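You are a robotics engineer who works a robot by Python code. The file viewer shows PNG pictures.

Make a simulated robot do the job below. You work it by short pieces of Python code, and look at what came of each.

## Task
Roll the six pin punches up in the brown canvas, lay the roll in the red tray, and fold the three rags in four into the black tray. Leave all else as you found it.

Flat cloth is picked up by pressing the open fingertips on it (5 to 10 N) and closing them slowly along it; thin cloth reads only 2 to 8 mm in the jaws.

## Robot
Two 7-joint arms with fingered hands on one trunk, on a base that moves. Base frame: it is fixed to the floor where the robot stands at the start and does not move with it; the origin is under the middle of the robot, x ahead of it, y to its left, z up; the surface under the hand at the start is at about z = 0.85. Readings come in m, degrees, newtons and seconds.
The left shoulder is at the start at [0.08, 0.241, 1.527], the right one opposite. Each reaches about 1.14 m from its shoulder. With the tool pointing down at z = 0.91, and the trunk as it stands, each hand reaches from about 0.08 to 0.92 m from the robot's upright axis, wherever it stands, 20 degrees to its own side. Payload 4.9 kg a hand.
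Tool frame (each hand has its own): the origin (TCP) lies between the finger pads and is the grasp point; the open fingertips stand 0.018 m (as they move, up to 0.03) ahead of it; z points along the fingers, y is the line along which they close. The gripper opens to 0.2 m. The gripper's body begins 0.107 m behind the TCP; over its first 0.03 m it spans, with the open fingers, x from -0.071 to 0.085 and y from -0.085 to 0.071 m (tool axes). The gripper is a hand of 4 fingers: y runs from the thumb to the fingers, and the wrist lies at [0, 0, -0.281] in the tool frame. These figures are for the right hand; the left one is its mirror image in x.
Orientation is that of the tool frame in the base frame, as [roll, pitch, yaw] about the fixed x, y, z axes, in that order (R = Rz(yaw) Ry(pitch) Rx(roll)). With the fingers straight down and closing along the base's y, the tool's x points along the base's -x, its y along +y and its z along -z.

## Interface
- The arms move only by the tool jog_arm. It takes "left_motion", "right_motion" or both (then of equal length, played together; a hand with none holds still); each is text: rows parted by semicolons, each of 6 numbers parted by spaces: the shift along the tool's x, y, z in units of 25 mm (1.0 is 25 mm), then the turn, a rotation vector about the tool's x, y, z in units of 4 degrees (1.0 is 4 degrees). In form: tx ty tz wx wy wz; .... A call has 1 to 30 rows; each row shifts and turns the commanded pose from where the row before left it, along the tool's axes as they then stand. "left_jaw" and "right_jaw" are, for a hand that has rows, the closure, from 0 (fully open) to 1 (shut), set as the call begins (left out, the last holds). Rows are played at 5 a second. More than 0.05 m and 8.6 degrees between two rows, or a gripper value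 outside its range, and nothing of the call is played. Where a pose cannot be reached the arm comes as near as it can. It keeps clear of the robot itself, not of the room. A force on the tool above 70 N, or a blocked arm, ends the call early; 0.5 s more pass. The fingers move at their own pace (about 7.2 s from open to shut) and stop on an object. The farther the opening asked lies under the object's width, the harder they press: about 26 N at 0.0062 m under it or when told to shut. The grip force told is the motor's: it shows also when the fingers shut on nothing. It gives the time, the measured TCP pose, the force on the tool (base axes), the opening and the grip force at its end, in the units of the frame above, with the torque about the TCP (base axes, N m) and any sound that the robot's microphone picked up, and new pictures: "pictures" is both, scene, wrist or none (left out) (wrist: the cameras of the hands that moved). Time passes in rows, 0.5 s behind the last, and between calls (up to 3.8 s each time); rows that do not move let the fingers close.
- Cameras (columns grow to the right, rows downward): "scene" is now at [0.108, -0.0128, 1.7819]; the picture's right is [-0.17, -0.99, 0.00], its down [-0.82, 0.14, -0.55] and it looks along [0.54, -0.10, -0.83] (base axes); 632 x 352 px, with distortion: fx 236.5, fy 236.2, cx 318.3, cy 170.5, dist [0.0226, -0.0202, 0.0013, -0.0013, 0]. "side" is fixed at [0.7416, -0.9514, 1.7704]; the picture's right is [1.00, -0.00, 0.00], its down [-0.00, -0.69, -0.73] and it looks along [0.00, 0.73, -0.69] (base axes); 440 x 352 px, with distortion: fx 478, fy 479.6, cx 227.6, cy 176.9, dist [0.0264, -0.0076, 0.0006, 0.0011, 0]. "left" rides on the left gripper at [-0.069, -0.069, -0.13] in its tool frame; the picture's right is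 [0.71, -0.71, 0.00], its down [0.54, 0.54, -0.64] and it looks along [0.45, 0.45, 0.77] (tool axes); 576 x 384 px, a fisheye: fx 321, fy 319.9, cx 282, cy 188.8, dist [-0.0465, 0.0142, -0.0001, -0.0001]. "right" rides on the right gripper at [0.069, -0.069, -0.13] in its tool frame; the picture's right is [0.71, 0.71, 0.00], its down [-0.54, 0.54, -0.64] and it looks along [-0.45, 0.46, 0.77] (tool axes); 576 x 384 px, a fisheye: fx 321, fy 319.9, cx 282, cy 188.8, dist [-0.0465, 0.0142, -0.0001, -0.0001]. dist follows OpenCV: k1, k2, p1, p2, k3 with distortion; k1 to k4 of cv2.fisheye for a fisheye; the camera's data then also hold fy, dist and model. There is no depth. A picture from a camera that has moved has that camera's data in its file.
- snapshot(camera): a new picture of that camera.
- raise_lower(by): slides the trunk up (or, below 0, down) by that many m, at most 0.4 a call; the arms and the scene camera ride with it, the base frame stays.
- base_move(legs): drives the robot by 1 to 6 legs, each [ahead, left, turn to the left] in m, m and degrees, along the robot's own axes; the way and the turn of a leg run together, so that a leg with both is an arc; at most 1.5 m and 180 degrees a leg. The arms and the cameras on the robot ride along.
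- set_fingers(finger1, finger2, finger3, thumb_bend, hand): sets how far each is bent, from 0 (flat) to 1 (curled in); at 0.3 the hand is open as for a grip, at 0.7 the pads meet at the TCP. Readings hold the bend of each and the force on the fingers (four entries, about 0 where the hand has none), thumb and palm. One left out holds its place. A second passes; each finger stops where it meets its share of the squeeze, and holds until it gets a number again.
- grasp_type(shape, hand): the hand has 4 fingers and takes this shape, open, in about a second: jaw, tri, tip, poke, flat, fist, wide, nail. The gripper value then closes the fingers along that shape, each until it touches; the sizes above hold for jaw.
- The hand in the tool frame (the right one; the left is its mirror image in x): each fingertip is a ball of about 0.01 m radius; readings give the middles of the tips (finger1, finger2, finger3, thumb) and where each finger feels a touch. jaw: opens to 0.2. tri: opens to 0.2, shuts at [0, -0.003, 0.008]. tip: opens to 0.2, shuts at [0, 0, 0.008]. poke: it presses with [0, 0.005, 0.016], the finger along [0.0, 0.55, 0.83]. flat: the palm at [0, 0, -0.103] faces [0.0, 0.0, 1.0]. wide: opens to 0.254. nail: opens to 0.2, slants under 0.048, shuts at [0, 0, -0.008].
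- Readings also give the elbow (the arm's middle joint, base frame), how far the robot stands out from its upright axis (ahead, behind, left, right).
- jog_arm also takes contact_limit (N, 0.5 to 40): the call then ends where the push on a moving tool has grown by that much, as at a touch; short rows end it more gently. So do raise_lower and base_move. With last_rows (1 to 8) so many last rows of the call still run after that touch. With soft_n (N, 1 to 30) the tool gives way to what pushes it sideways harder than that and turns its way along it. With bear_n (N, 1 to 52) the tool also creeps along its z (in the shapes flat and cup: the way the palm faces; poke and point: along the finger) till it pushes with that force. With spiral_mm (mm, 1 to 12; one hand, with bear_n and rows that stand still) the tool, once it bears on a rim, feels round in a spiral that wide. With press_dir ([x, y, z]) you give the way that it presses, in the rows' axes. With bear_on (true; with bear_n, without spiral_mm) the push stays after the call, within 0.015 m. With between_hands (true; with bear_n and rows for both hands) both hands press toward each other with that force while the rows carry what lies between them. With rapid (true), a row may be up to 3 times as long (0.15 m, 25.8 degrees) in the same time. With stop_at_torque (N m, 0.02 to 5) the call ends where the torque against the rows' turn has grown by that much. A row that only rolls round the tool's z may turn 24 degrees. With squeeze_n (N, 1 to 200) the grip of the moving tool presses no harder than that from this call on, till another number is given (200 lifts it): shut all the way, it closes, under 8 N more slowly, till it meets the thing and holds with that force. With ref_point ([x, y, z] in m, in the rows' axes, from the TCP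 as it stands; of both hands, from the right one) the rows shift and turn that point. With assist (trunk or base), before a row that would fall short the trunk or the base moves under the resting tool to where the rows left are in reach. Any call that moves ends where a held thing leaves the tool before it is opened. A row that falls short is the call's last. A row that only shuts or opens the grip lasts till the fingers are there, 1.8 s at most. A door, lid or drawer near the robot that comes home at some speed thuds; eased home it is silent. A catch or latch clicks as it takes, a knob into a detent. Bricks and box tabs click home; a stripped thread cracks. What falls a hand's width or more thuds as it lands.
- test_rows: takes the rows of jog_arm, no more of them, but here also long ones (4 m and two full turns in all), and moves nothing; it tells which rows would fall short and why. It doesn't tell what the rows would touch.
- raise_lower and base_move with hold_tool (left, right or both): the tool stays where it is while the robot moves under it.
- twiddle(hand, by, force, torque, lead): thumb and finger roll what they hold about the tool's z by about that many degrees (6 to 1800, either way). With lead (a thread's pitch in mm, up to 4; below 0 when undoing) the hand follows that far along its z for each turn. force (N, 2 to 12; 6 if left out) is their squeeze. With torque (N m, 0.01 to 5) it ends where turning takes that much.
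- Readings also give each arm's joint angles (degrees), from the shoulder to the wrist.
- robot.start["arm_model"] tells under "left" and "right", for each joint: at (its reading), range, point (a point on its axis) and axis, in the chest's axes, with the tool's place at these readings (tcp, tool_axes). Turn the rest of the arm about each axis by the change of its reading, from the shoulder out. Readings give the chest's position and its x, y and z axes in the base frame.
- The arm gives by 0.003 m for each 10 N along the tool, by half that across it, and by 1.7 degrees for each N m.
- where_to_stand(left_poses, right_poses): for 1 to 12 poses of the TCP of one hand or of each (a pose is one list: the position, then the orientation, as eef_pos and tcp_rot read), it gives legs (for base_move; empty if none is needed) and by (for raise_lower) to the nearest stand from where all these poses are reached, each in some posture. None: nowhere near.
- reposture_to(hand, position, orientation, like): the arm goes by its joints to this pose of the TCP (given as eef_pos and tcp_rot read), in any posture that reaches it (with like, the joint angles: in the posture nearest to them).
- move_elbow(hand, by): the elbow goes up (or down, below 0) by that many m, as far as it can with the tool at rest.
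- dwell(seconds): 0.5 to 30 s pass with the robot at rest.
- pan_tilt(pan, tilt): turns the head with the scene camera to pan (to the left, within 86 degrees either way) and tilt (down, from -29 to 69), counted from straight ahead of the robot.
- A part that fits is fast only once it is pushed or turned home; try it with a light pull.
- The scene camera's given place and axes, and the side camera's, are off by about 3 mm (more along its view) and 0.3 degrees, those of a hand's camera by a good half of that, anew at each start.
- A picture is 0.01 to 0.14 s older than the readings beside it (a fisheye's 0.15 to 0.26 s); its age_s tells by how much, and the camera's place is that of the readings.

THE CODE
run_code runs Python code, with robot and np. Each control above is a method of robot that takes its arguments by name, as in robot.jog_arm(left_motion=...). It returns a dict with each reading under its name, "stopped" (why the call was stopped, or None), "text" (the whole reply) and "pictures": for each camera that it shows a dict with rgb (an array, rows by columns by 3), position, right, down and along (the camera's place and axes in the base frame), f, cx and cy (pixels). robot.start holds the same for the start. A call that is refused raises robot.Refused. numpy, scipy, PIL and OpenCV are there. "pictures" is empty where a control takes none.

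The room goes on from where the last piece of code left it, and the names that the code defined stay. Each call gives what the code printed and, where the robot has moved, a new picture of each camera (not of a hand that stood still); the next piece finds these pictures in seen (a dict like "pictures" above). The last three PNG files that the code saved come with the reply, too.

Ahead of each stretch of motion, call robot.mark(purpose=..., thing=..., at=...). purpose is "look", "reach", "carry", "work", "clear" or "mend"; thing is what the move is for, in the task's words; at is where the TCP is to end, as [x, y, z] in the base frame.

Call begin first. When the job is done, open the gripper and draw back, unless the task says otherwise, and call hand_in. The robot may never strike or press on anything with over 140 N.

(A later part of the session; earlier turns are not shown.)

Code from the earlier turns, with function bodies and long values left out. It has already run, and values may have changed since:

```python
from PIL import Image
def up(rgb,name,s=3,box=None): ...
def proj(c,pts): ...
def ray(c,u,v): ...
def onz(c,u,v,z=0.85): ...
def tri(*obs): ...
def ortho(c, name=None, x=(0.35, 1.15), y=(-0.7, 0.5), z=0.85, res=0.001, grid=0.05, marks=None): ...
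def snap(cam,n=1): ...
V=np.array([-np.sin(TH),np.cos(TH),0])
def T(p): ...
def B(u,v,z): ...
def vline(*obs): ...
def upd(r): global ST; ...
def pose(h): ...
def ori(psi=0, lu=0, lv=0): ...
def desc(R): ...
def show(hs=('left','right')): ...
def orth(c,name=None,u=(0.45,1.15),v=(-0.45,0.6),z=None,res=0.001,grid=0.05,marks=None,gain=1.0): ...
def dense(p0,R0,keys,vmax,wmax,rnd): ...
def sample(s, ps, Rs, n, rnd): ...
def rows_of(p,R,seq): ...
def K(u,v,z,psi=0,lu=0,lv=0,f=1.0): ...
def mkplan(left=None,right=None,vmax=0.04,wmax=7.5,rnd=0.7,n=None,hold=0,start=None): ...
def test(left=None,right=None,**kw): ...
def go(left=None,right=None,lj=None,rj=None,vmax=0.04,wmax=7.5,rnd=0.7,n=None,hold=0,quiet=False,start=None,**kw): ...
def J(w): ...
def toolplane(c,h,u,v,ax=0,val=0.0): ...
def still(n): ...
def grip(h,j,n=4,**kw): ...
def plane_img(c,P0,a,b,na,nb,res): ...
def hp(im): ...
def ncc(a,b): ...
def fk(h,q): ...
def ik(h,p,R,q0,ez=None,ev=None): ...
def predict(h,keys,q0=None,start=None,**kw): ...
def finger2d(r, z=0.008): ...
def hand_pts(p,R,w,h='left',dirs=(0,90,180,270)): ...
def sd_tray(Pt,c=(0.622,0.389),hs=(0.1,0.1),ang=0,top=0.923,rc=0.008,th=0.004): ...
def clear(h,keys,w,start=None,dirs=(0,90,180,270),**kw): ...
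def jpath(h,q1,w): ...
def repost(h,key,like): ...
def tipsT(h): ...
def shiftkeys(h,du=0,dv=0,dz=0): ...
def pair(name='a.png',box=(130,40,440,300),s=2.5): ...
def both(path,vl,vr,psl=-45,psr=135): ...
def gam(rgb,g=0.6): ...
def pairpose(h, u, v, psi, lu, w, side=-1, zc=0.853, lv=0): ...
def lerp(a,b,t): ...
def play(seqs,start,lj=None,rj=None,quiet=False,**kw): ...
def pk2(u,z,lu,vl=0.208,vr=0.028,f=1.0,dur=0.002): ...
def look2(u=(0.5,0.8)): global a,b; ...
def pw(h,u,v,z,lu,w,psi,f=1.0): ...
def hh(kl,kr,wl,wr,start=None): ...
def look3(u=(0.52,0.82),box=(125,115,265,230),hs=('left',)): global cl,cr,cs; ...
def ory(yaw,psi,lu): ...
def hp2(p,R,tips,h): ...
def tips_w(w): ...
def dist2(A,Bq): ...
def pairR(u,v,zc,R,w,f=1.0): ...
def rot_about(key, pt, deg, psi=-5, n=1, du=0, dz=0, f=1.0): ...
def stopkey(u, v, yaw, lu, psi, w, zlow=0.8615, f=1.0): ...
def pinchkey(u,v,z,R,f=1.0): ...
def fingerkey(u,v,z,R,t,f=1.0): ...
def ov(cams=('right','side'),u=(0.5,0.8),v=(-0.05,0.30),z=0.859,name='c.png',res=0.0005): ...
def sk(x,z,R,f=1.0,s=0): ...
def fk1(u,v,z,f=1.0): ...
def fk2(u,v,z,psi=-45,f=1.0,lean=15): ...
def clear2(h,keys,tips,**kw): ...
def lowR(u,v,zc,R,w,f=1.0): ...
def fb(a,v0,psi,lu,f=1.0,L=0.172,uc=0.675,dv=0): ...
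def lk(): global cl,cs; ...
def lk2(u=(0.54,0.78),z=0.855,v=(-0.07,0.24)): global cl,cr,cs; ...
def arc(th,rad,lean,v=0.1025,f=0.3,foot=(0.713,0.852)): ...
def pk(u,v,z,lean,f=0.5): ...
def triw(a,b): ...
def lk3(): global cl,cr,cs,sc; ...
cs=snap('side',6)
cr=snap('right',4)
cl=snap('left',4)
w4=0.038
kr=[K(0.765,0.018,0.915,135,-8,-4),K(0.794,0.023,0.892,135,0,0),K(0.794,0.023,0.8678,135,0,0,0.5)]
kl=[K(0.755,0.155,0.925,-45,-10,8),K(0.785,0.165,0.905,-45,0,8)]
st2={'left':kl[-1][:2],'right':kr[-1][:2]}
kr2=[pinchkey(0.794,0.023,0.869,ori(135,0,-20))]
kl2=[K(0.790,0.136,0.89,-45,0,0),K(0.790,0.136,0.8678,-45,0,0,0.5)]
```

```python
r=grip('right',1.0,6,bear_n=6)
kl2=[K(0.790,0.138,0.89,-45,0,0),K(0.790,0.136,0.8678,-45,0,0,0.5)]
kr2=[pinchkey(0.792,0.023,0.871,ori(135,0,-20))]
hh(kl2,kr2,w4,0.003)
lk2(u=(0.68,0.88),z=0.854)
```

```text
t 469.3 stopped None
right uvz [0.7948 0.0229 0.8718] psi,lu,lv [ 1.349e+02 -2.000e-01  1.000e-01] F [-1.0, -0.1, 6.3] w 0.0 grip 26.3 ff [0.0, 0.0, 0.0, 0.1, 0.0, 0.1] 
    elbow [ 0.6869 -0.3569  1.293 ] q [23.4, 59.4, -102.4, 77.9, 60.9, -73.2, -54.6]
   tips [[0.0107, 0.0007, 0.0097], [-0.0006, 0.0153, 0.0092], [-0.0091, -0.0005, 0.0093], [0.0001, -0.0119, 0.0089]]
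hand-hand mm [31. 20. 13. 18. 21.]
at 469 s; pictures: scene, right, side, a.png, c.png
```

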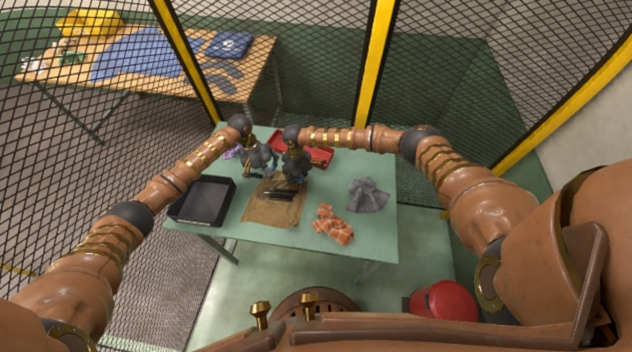

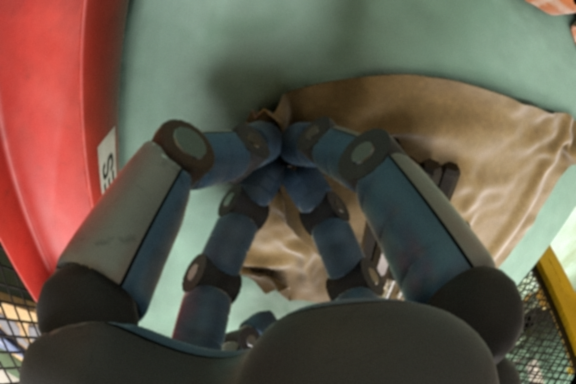

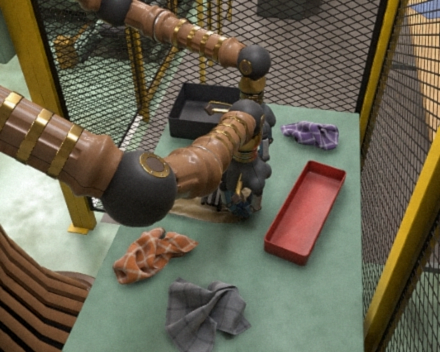

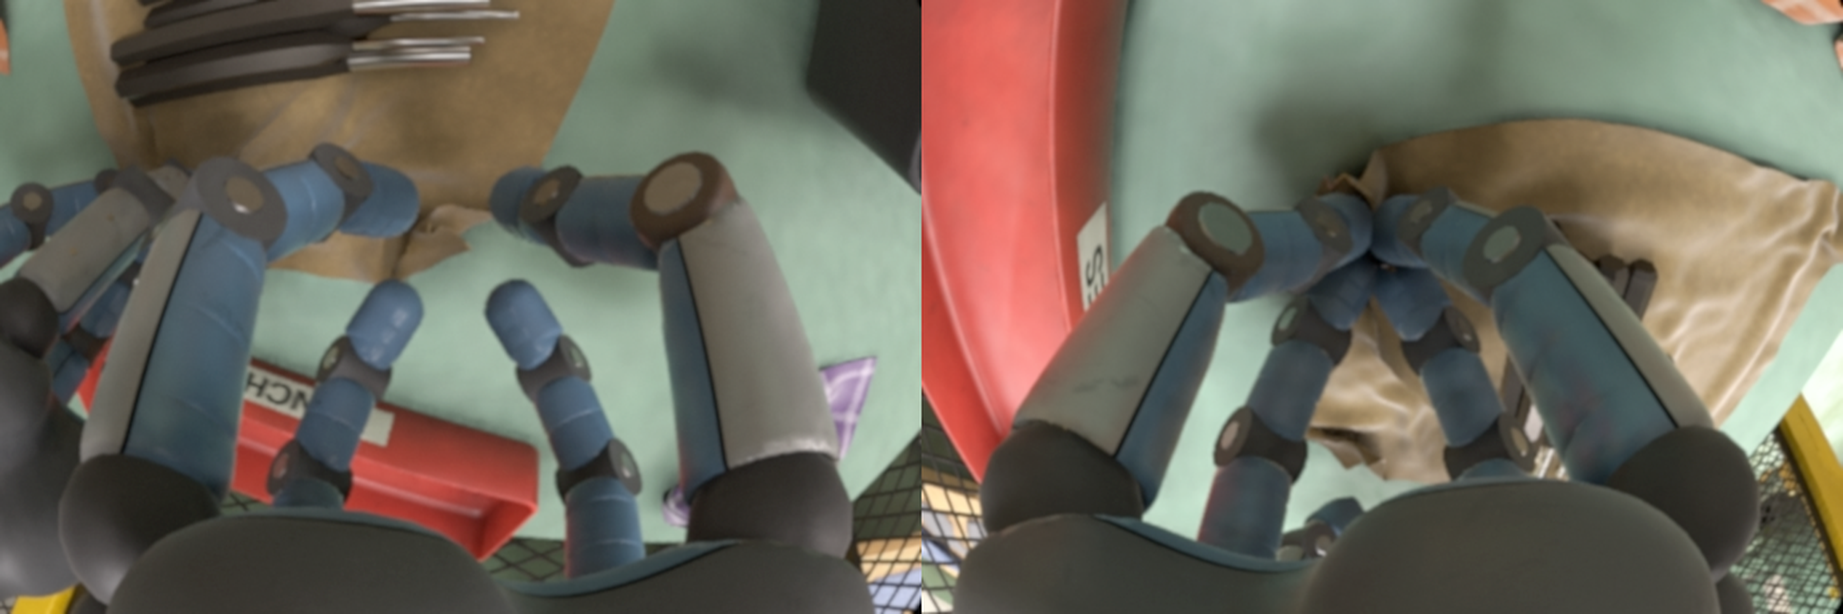

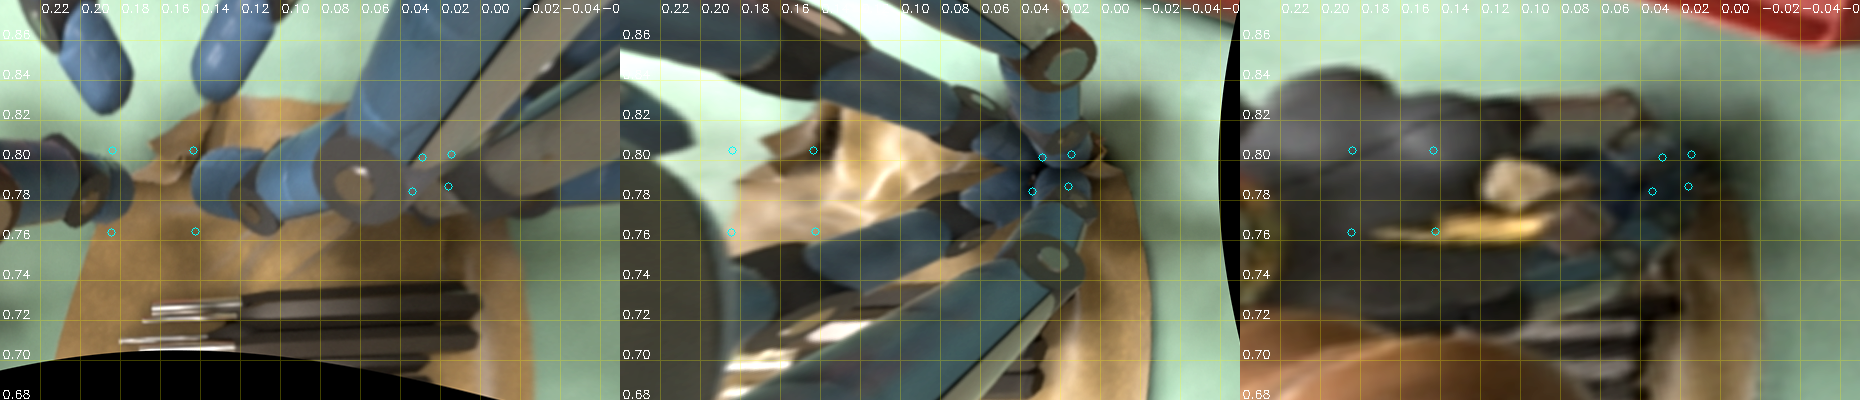

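```python
kl2=[K(0.791,0.137,0.89,-45,0,0),K(0.792,0.133,0.8678,-45,0,0,0.5)]
kr2=[pinchkey(0.792,0.024,0.871,ori(135,0,-20))]
robot.mark(purpose='reach',thing='brown canvas',at=[float(x) for x in kl2[-1][0]])
r=go(left=kl2,right=kr2,vmax=0.016,wmax=6)
print(tipsT('left'))
lk2(u=(0.68,0.88),z=0.854)
```

```text
t 471.2 stopped None
left uvz [0.7923 0.1329 0.8697] psi,lu,lv [-45.1   0.2  -0.1] F [-0.6, -0.4, 4.7] w 0.0383 grip 0.1 ff [0.0, 0.0, 0.0, 0.0, 0.0, 0.0] 
    elbow [0.4192 0.3049 1.231 ] q [27.1, 47.8, -84.8, 74.0, 47.9, -83.1, -15.5]
right uvz [0.7917 0.0201 0.8764] psi,lu,lv [135.1  -0.2 -19.9] F [1.6, 1.0, -0.2] w 0.0 grip 26.1 ff [0.0, 0.1, 0.0, 0.1, 0.0, 0.0] 
    elbow [ 0.6483 -0.4524  1.255 ] q [39.3, 53.5, -103.3, 87.4, 58.9, -58.5, -62.7]
    err left [ 0.0003 -0.0001  0.0019] 0.25 rows 7
    err right [-0.0003 -0.0012 -0.0021] 0.25 rows 7
    ["left joints allow a turn about the tool's z of: [170.0, -210.0]", "right joints allow a turn about the tool's z of: [260.0, -120.0]", 'stops so far: 1']
[array([0.7719, 0.1115, 0.8613]), array([0.8122, 0.1122, 0.8612]), array([0.8115, 0.1528, 0.8614]), array([0.7713, 0.1537, 0.862 ])]
at 471 s; pictures: scene, right, left, side, a.png, c.png
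```

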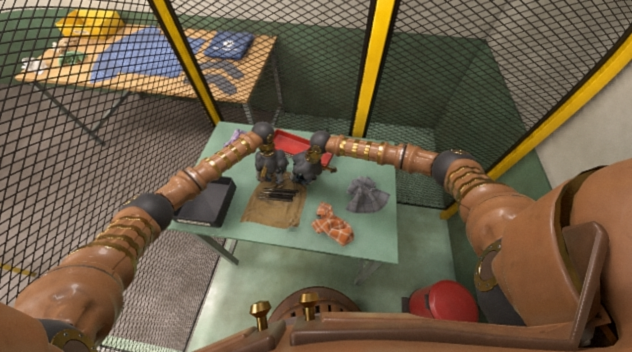

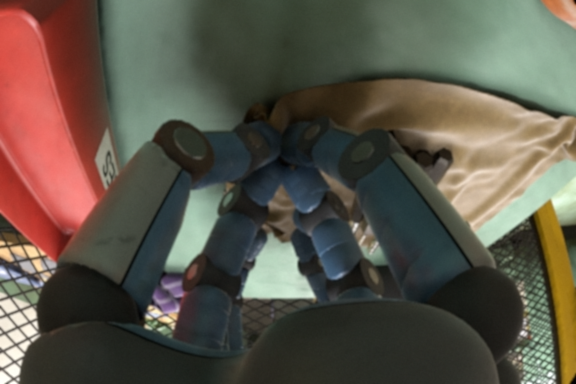

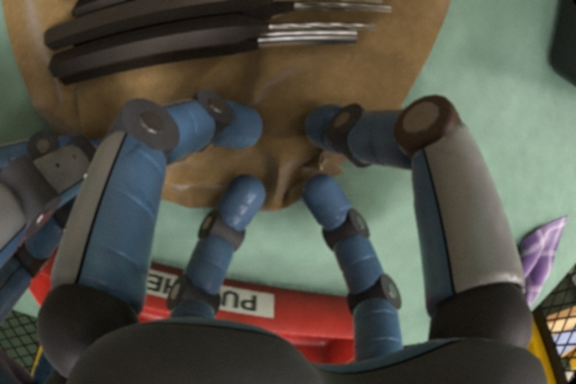

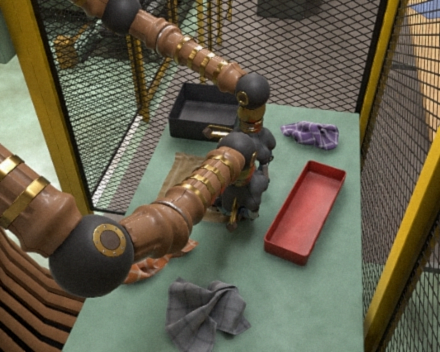

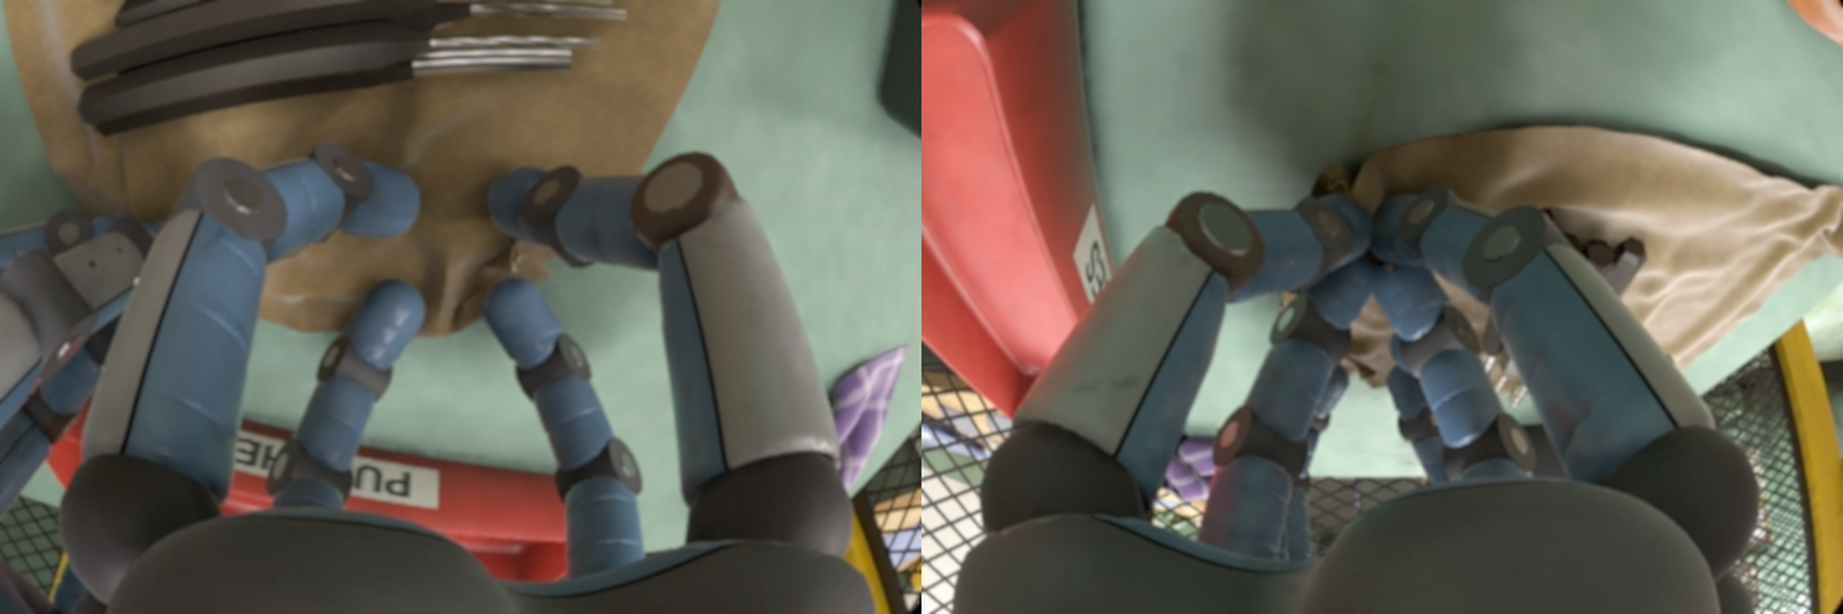

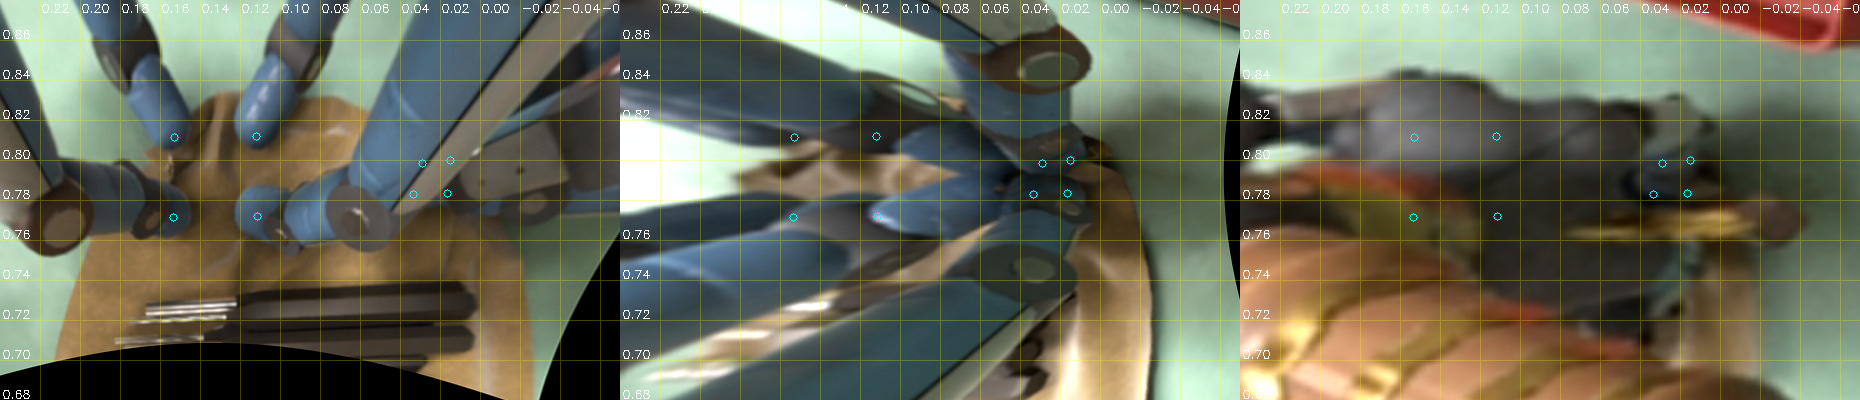

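```python
r=grip('left',1.0,6,bear_n=6)
show(['right'])
lk2(u=(0.68,0.88),z=0.854)
```

```text
t 474.3 stopped None
left uvz [0.7921 0.1328 0.8706] psi,lu,lv [-45.    0.1  -0.1] F [-1.8, -0.3, 5.5] w 0.0017 grip 26.0 ff [0.0, 0.0, 0.0, 0.1, 0.0, 0.1] 
    elbow [0.4192 0.3049 1.231 ] q [27.2, 47.8, -84.8, 74.2, 47.7, -83.3, -15.4]
   tips [[-0.0082, -0.0007, 0.0073], [0.0015, 0.0123, 0.0085], [0.0128, 0.0026, 0.0081], [-0.0001, -0.0101, 0.0076]]
t 474.3 stopped None
right uvz [0.792  0.0201 0.8764] psi,lu,lv [ 1.351e+02 -1.000e-01 -1.980e+01] F [1.6, 0.9, -0.9] w 0.0 grip 26.4 ff [0.1, 0.0, 0.0, 0.0, 0.1, 0.0] 
    elbow [ 0.6491 -0.4512  1.255 ] q [39.3, 53.6, -103.3, 87.4, 58.9, -58.5, -62.7]
at 474 s; pictures: scene, left, side, a.png, c.png
```

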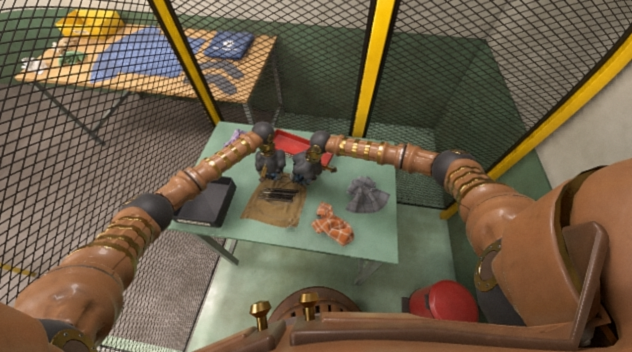

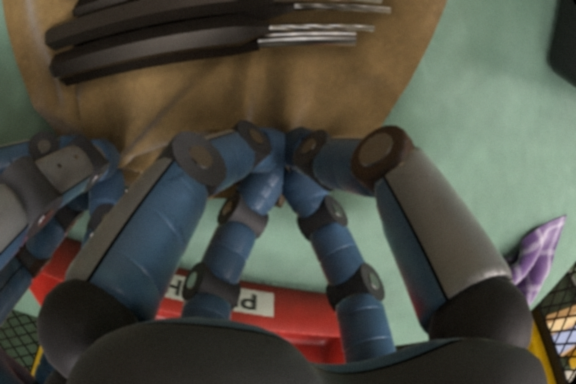

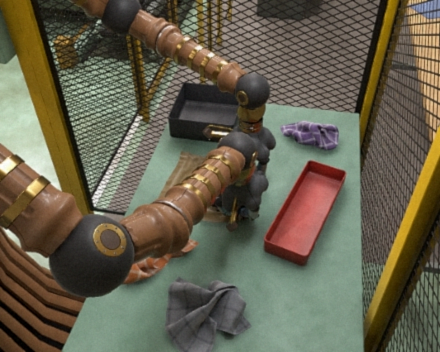

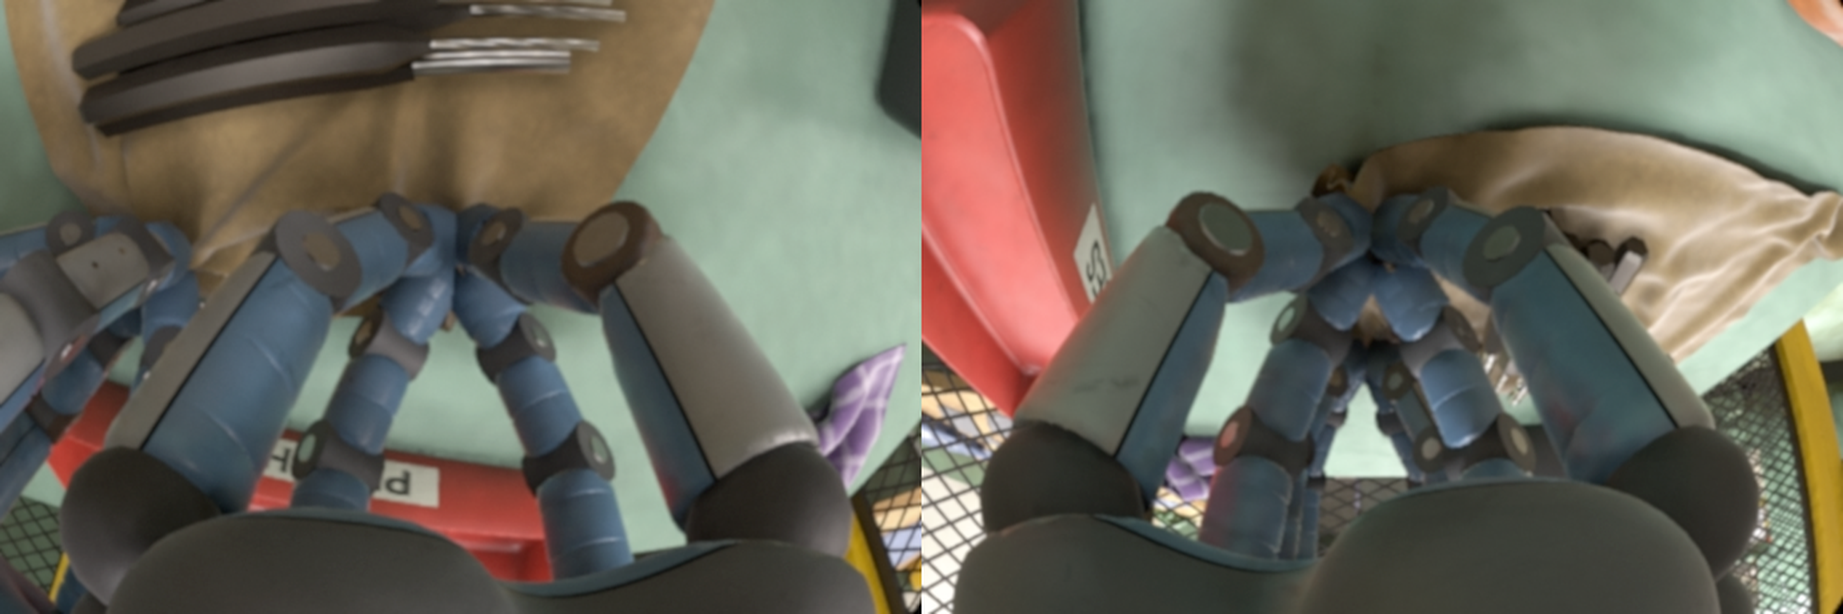

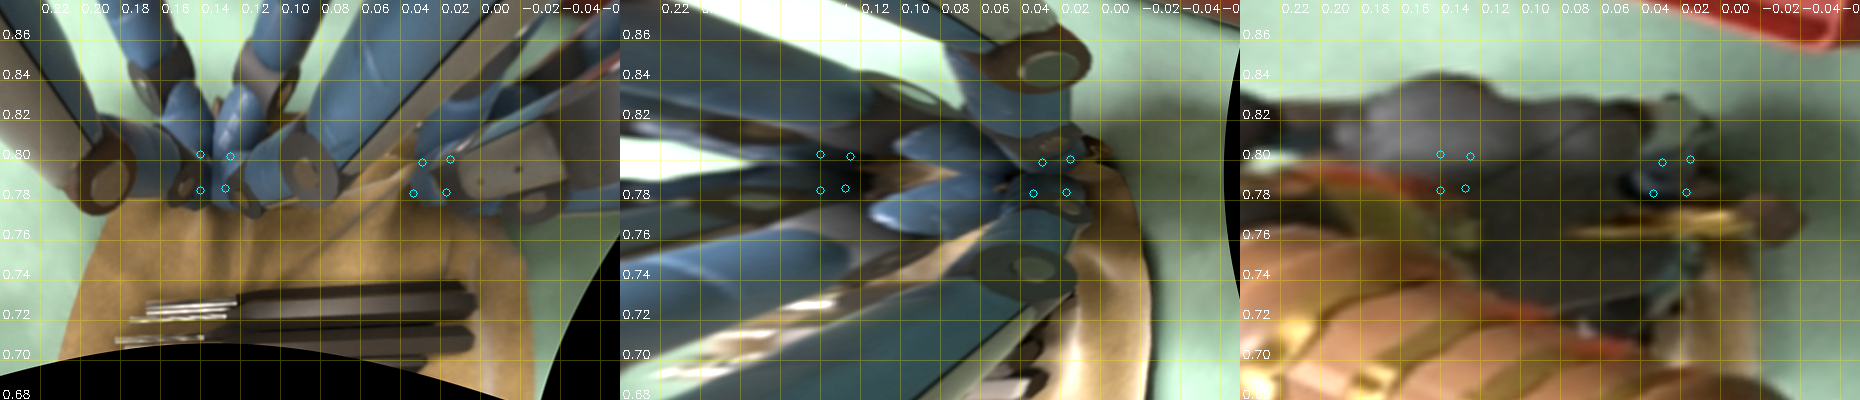

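```python
path=[(0.784,0.882,0),(0.761,0.902,0),(0.735,0.909,2),(0.712,0.902,5),(0.701,0.896,8)]
kl=[pinchkey(u,0.134,z,ori(-45,l,4)) for (u,z,l) in path]
kr=[pinchkey(u+0.004*(i>0),0.023,z,ori(135,l,lv)) for i,((u,z,l),lv) in enumerate(zip(path,(-18,-16,-14,-12,-12)))]
hh(kl,kr,0.003,0.003)
predict('left',kl);predict('right',kr)
robot.mark(purpose='work',thing='brown canvas',at=[float(x) for x in kl[-1][0]])
r=go(left=kl,right=kr,vmax=0.012,wmax=5)
lk3()
```

```text
hand-hand mm [23. 23. 20. 18. 17.]
left pred elbow v range 0.3108 0.3384 end [0.3706 0.3374 1.2164] q [ 37.  46. -88.  86.  53. -94. -14.] maxerr 0.0
right pred elbow v range -0.4477 -0.4331 end [ 0.6597 -0.4331  1.2644] q [  36.   55. -103.   93.   64.  -70.  -55.] maxerr 0.0
t 477.1 stopped None
left uvz [0.7019 0.1347 0.9019] psi,lu,lv [-45.1   7.9   4. ] F [-0.4, -1.4, -0.8] w 0.0017 grip 26.0 ff [0.0, 0.1, 0.1, 0.1, 0.0, 0.1] 
    elbow [0.3655 0.3378 1.214 ] q [38.2, 45.0, -88.1, 87.6, 52.3, -94.2, -14.1]
right uvz [0.7061 0.0219 0.9045] psi,lu,lv [134.7   8.  -12.1] F [0.7, 0.3, 0.0] w 0.0 grip 25.3 ff [0.0, 0.1, 0.0, 0.1, 0.0, 0.0] 
    elbow [ 0.6606 -0.4359  1.267 ] q [36.3, 55.4, -104.0, 94.5, 63.4, -70.1, -53.6]
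    err left [-0.0002  0.0001 -0.002 ] 0.14 rows 12
    err right [-0.      0.0006  0.0008] 0.25 rows 12
    ["left joints allow a turn about the tool's z of: [170.0, -210.0]", "right joints allow a turn about the tool's z of: [250.0, -120.0]", 'stops so far: 1']
at 477 s; pictures: scene, right, left, side, a.png, b.png, c.png
```

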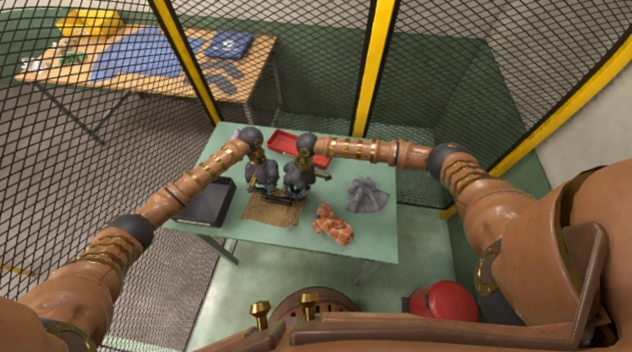

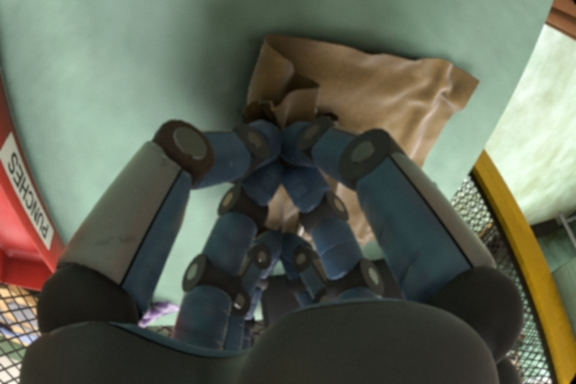

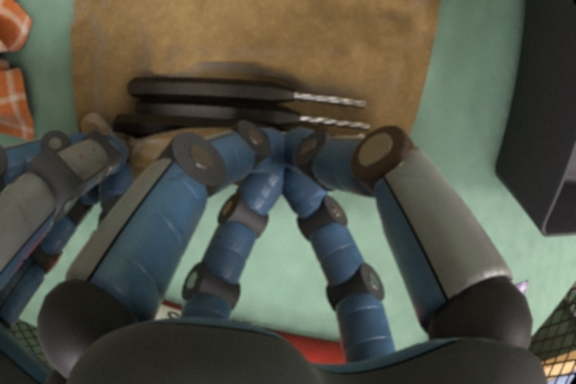

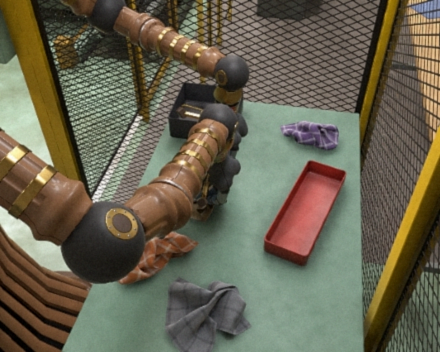

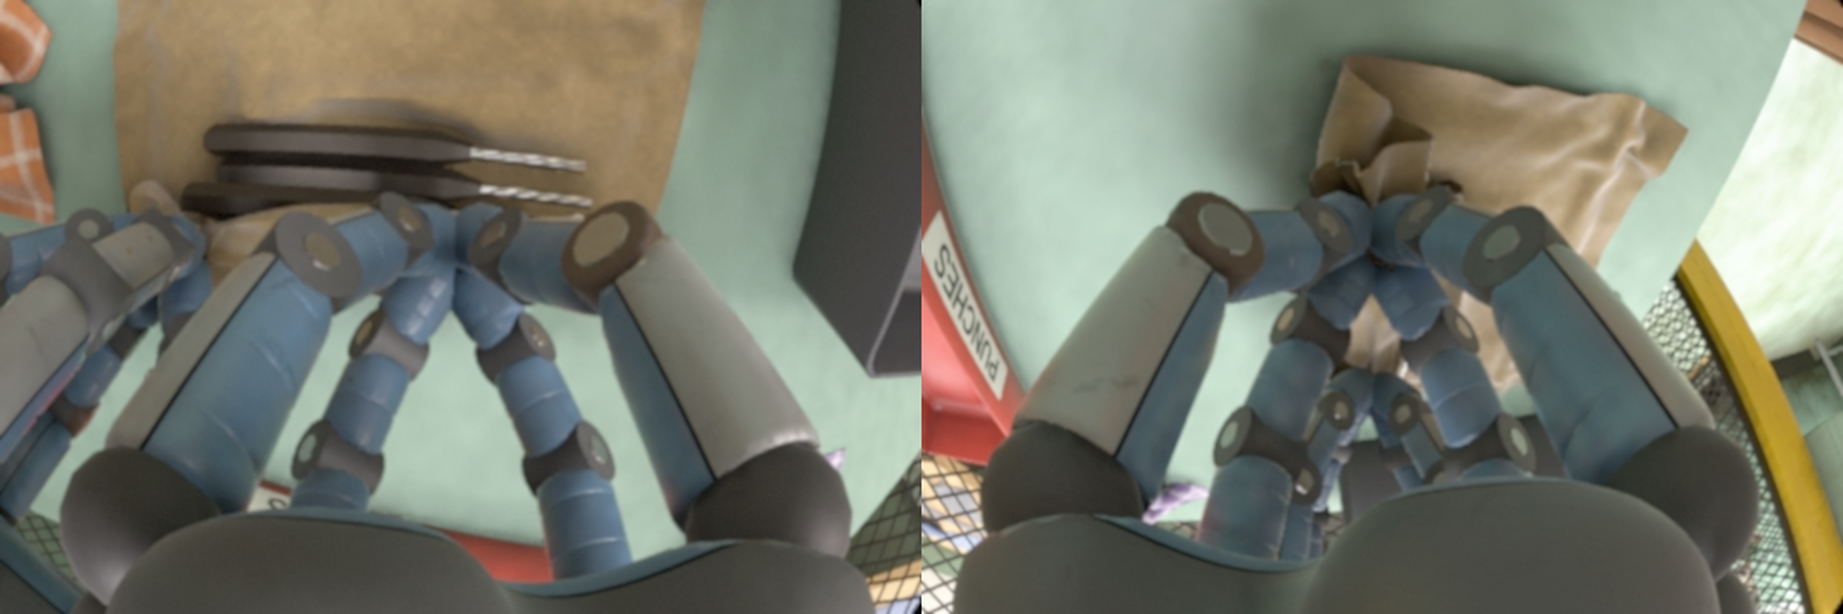

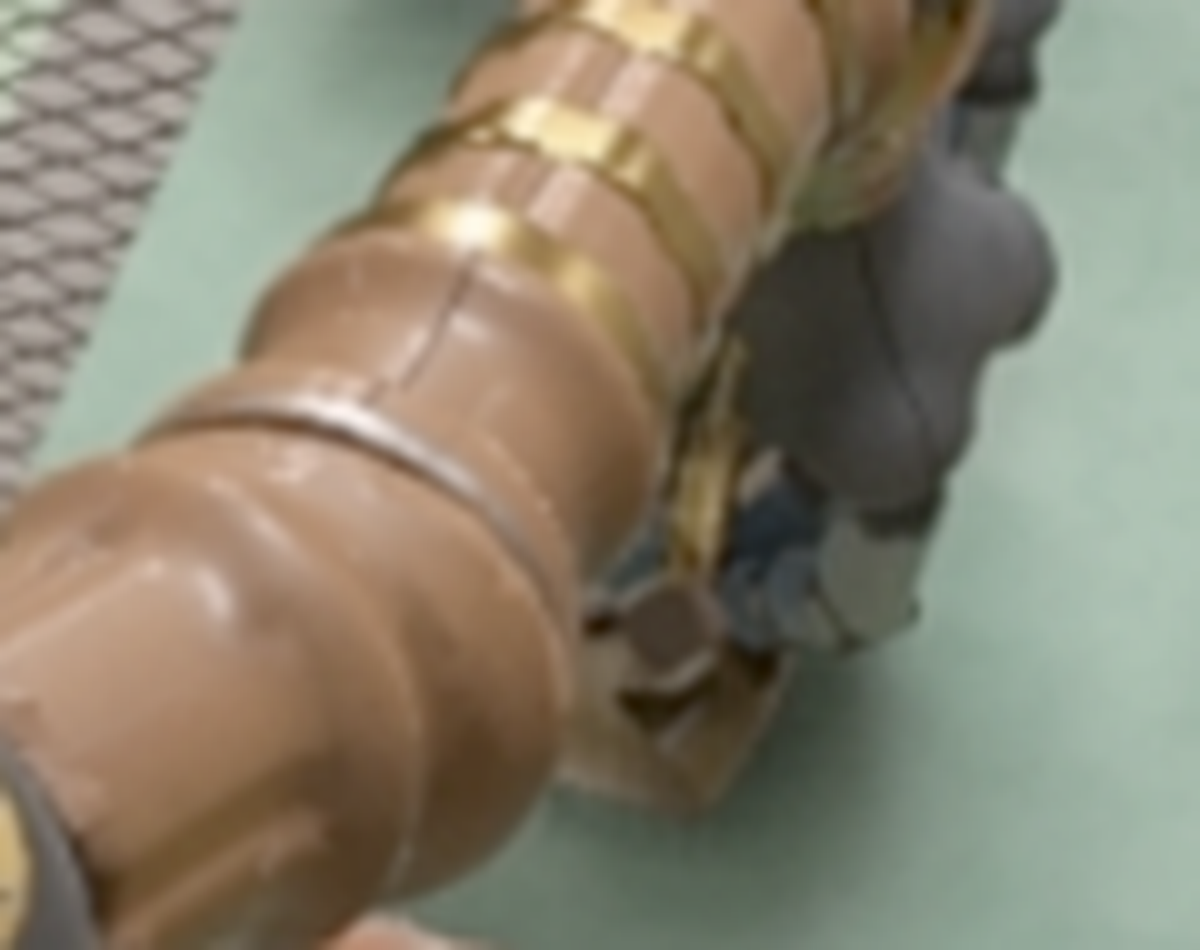

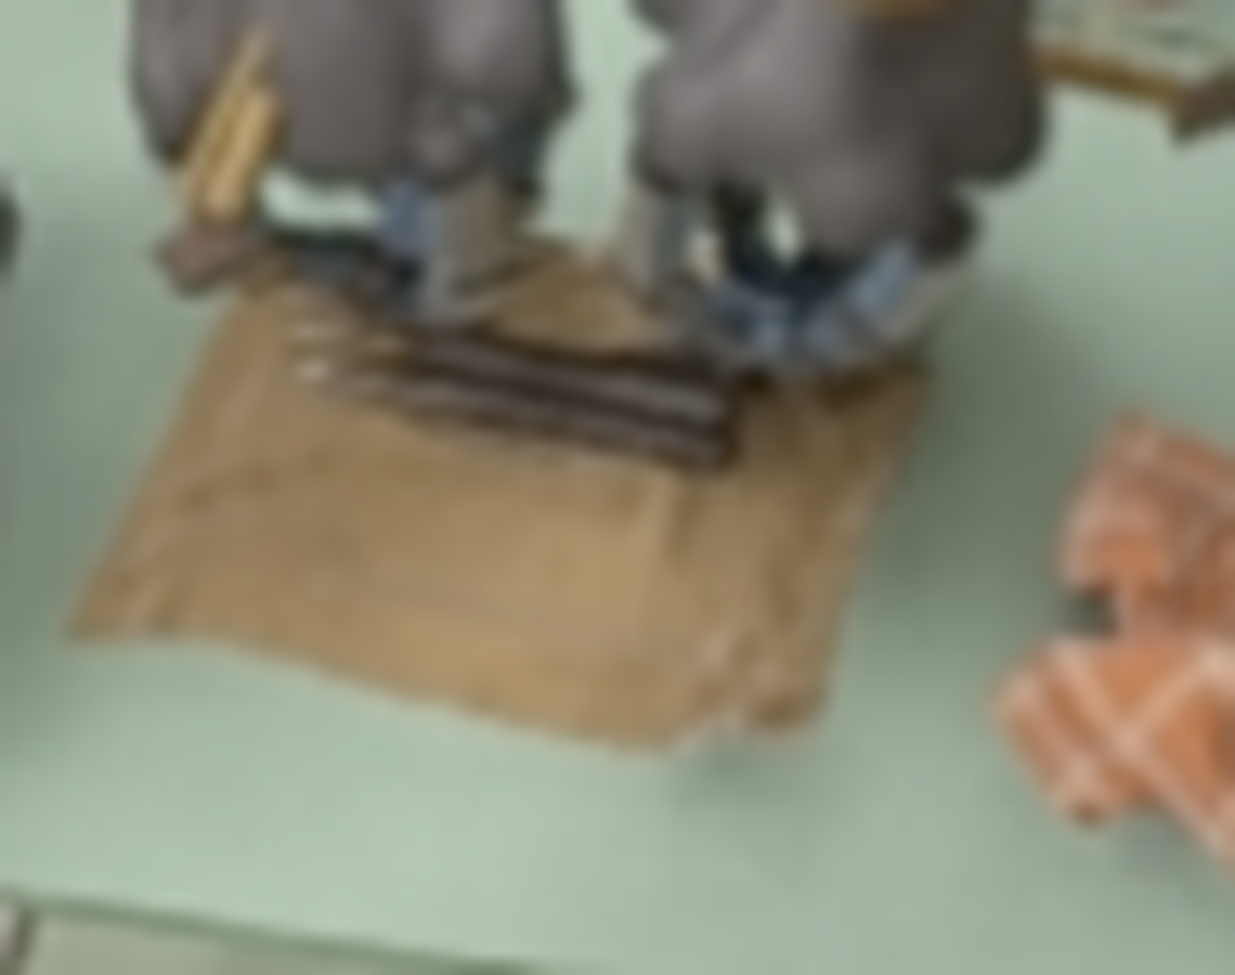

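```python
lk2(u=(0.54,0.78),z=0.862)
cc=snap('scene',6)
a=orth(cl,None,u=(0.62,0.74),v=(-0.04,0.23),z=0.862,res=0.00025,gain=2.0,grid=0.01)
Image.fromarray(a).save('b.png')
```

```text
at 477 s; pictures: a.png, c.png, b.png
```

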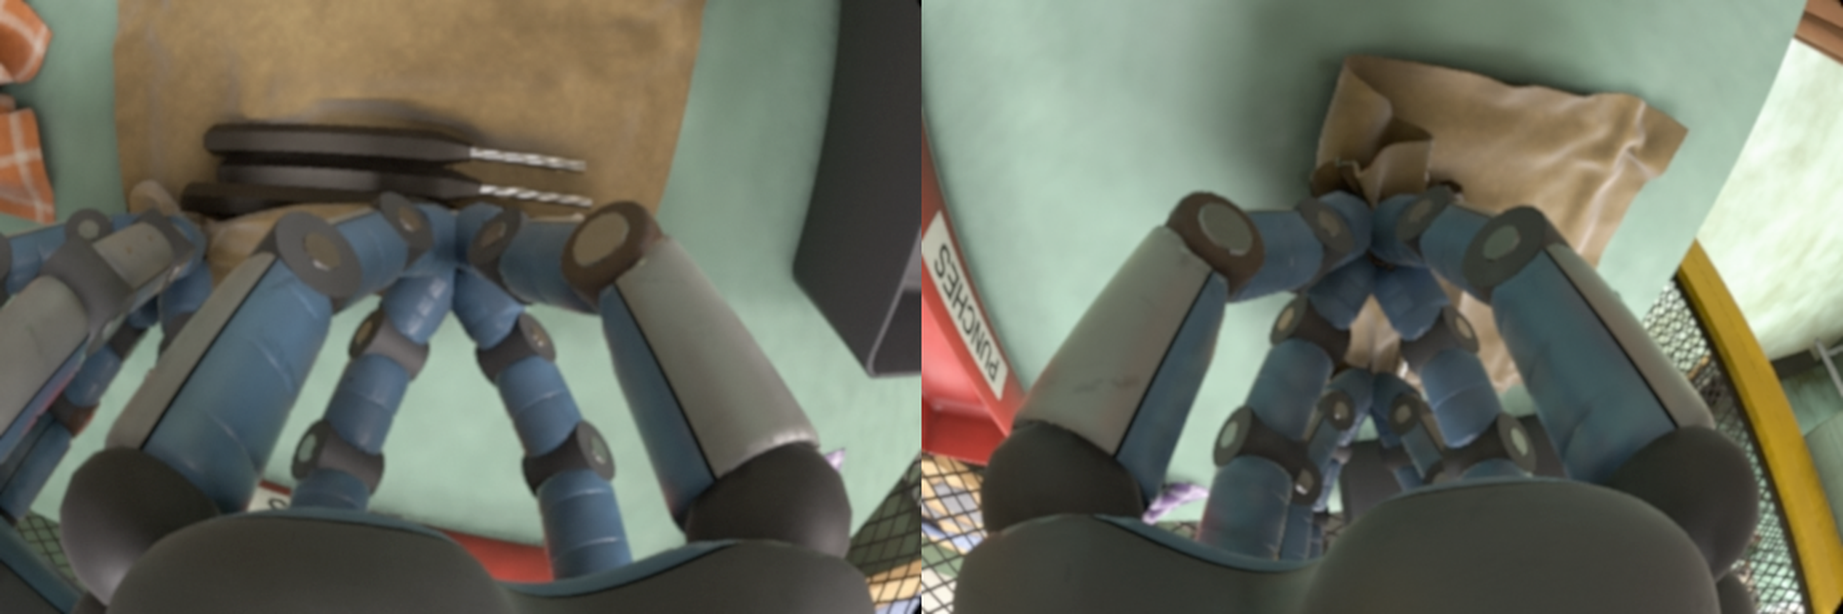

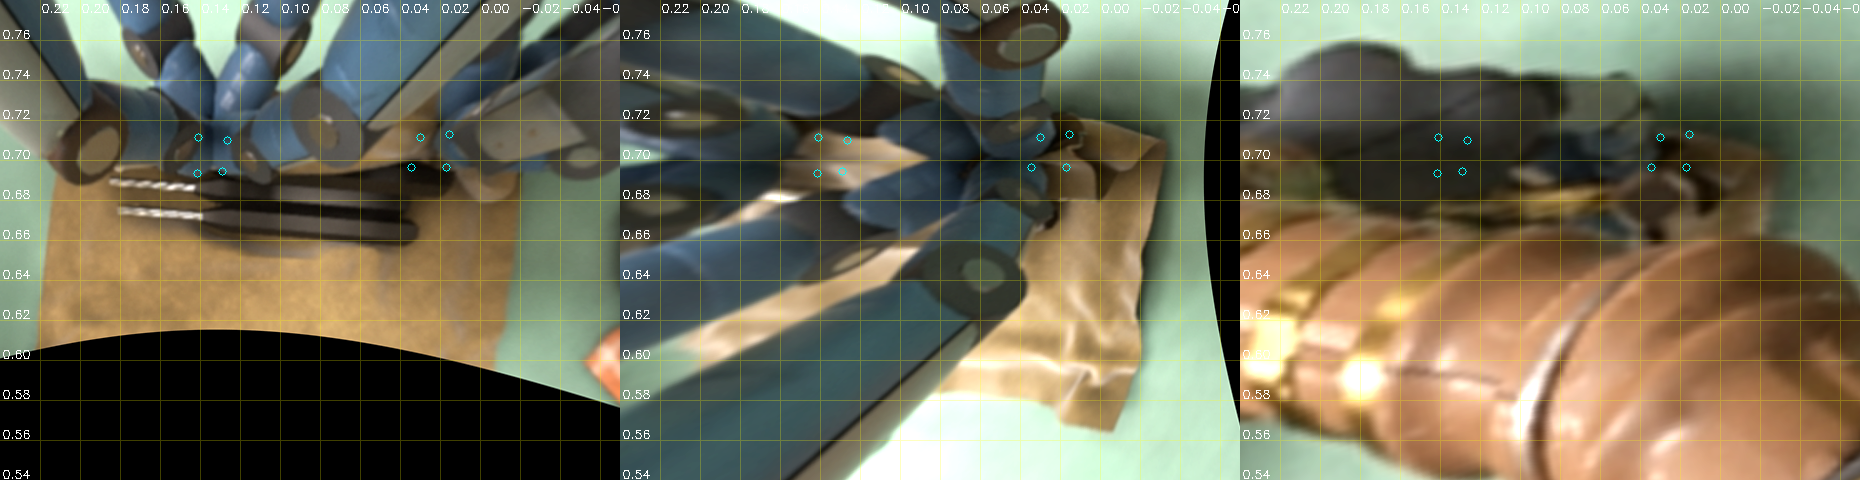

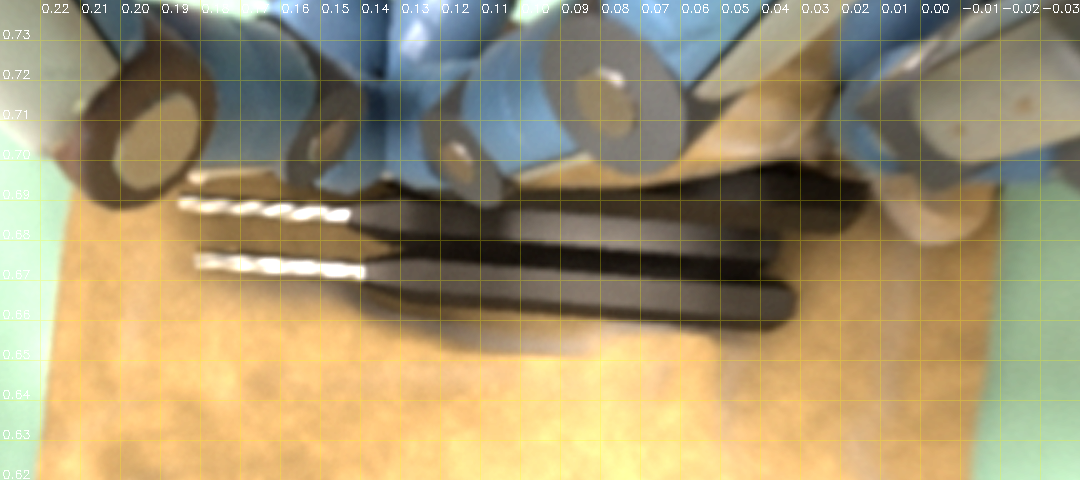

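```python
wq=0.04
RLs=ori(-45,20,0);RRs=ori(135,20,0)
pl0,Rl0=pose('left');pr0,Rr0=pose('right')
up_=np.array([0,0,1.])
kl=[(pl0+0.003*up_,Rl0,0.12),(pl0+0.02*up_+0.004*V,Rl0,1.0),pairR(0.745,0.150,0.912,RLs,wq)]
kr=[(pr0+0.003*up_,Rr0,0.12),(pr0+0.02*up_-0.004*V,Rr0,1.0),pairR(0.745,0.010,0.912,RRs,wq)]
pl=mkplan(kl,kr,vmax=0.012,wmax=5)
for a,b in zip(pl['left'][1],pl['right'][1]): print(T(a[0]),T(b[0]))
hh(kl,kr,wq,wq)
predict('left',kl);predict('right',kr)
```

```text
[0.7019 0.1347 0.9023] [0.7061 0.0219 0.905 ]
[0.7019 0.1347 0.9034] [0.7061 0.0218 0.9063]
[0.7019 0.135  0.9057] [0.7061 0.0212 0.9099]
[0.7021 0.1363 0.9117] [0.7066 0.0194 0.9175]
[0.7039 0.1388 0.9191] [0.7093 0.017  0.9236]
[0.7098 0.1421 0.9231] [0.7147 0.0148 0.9253]
[0.7179 0.1457 0.9249] [0.7207 0.0126 0.926 ]
[0.7247 0.1486 0.9262] [0.7256 0.0108 0.9265]
[0.7278 0.15   0.9268] [0.7278 0.01   0.9268]
hand-hand mm [ 5.  8. 11. 13. 15. 16.]
left pred elbow v range 0.3076 0.3382 end [0.4463 0.3076 1.2593] q [  24.   52.  -82.   70.   61. -102.  -17.] maxerr 0.0
right pred elbow v range -0.4334 -0.3674 end [ 0.6889 -0.3674  1.298 ] q [ 25.  60. -97.  78.  81. -83. -63.] maxerr 0.0
at 477 s; pictures: none, as the robot has not moved
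```

```python
robot.mark(purpose='clear',thing='brown canvas',at=[float(x) for x in kl[-1][0]])
r=go(left=kl,right=kr,lj=J(wq),rj=J(wq),vmax=0.012,wmax=5)
lk2(u=(0.58,0.80),z=0.872)
cc=snap('scene',6);up(cc['rgb'],'b.png',12,box=(232,160,322,235))
```

```text
t 480.4 stopped None
left uvz [0.7275 0.1499 0.9266] psi,lu,lv [-44.8  20.    0.1] F [-0.8, -2.7, -0.7] w 0.0399 grip 0.1 ff [0.0, 0.0, 0.0, 0.1, 0.1, 0.0] 
    elbow [0.4407 0.3098 1.256 ] q [25.3, 51.6, -81.9, 72.1, 60.4, -102.5, -16.4]
right uvz [0.7275 0.01   0.9266] psi,lu,lv [135.3  20.1  -0.3] F [2.2, 2.6, 1.6] w 0.0416 grip 0.2 ff [0.0, 0.0, 0.0, 0.1, 0.0, 0.0] 
    elbow [ 0.688 -0.374  1.296] q [26.1, 59.3, -97.1, 79.3, 80.0, -83.3, -62.2]
    err left [-0.0003 -0.0001 -0.0002] 0.23 rows 9
    err right [-0.0003  0.     -0.0002] 0.47 rows 9
    ["left joints allow a turn about the tool's z of: [160.0, -200.0]", "right joints allow a turn about the tool's z of: [240.0, -110.0]", 'stops so far: 1']
at 480 s; pictures: scene, right, left, side, a.png, c.png, b.png
```

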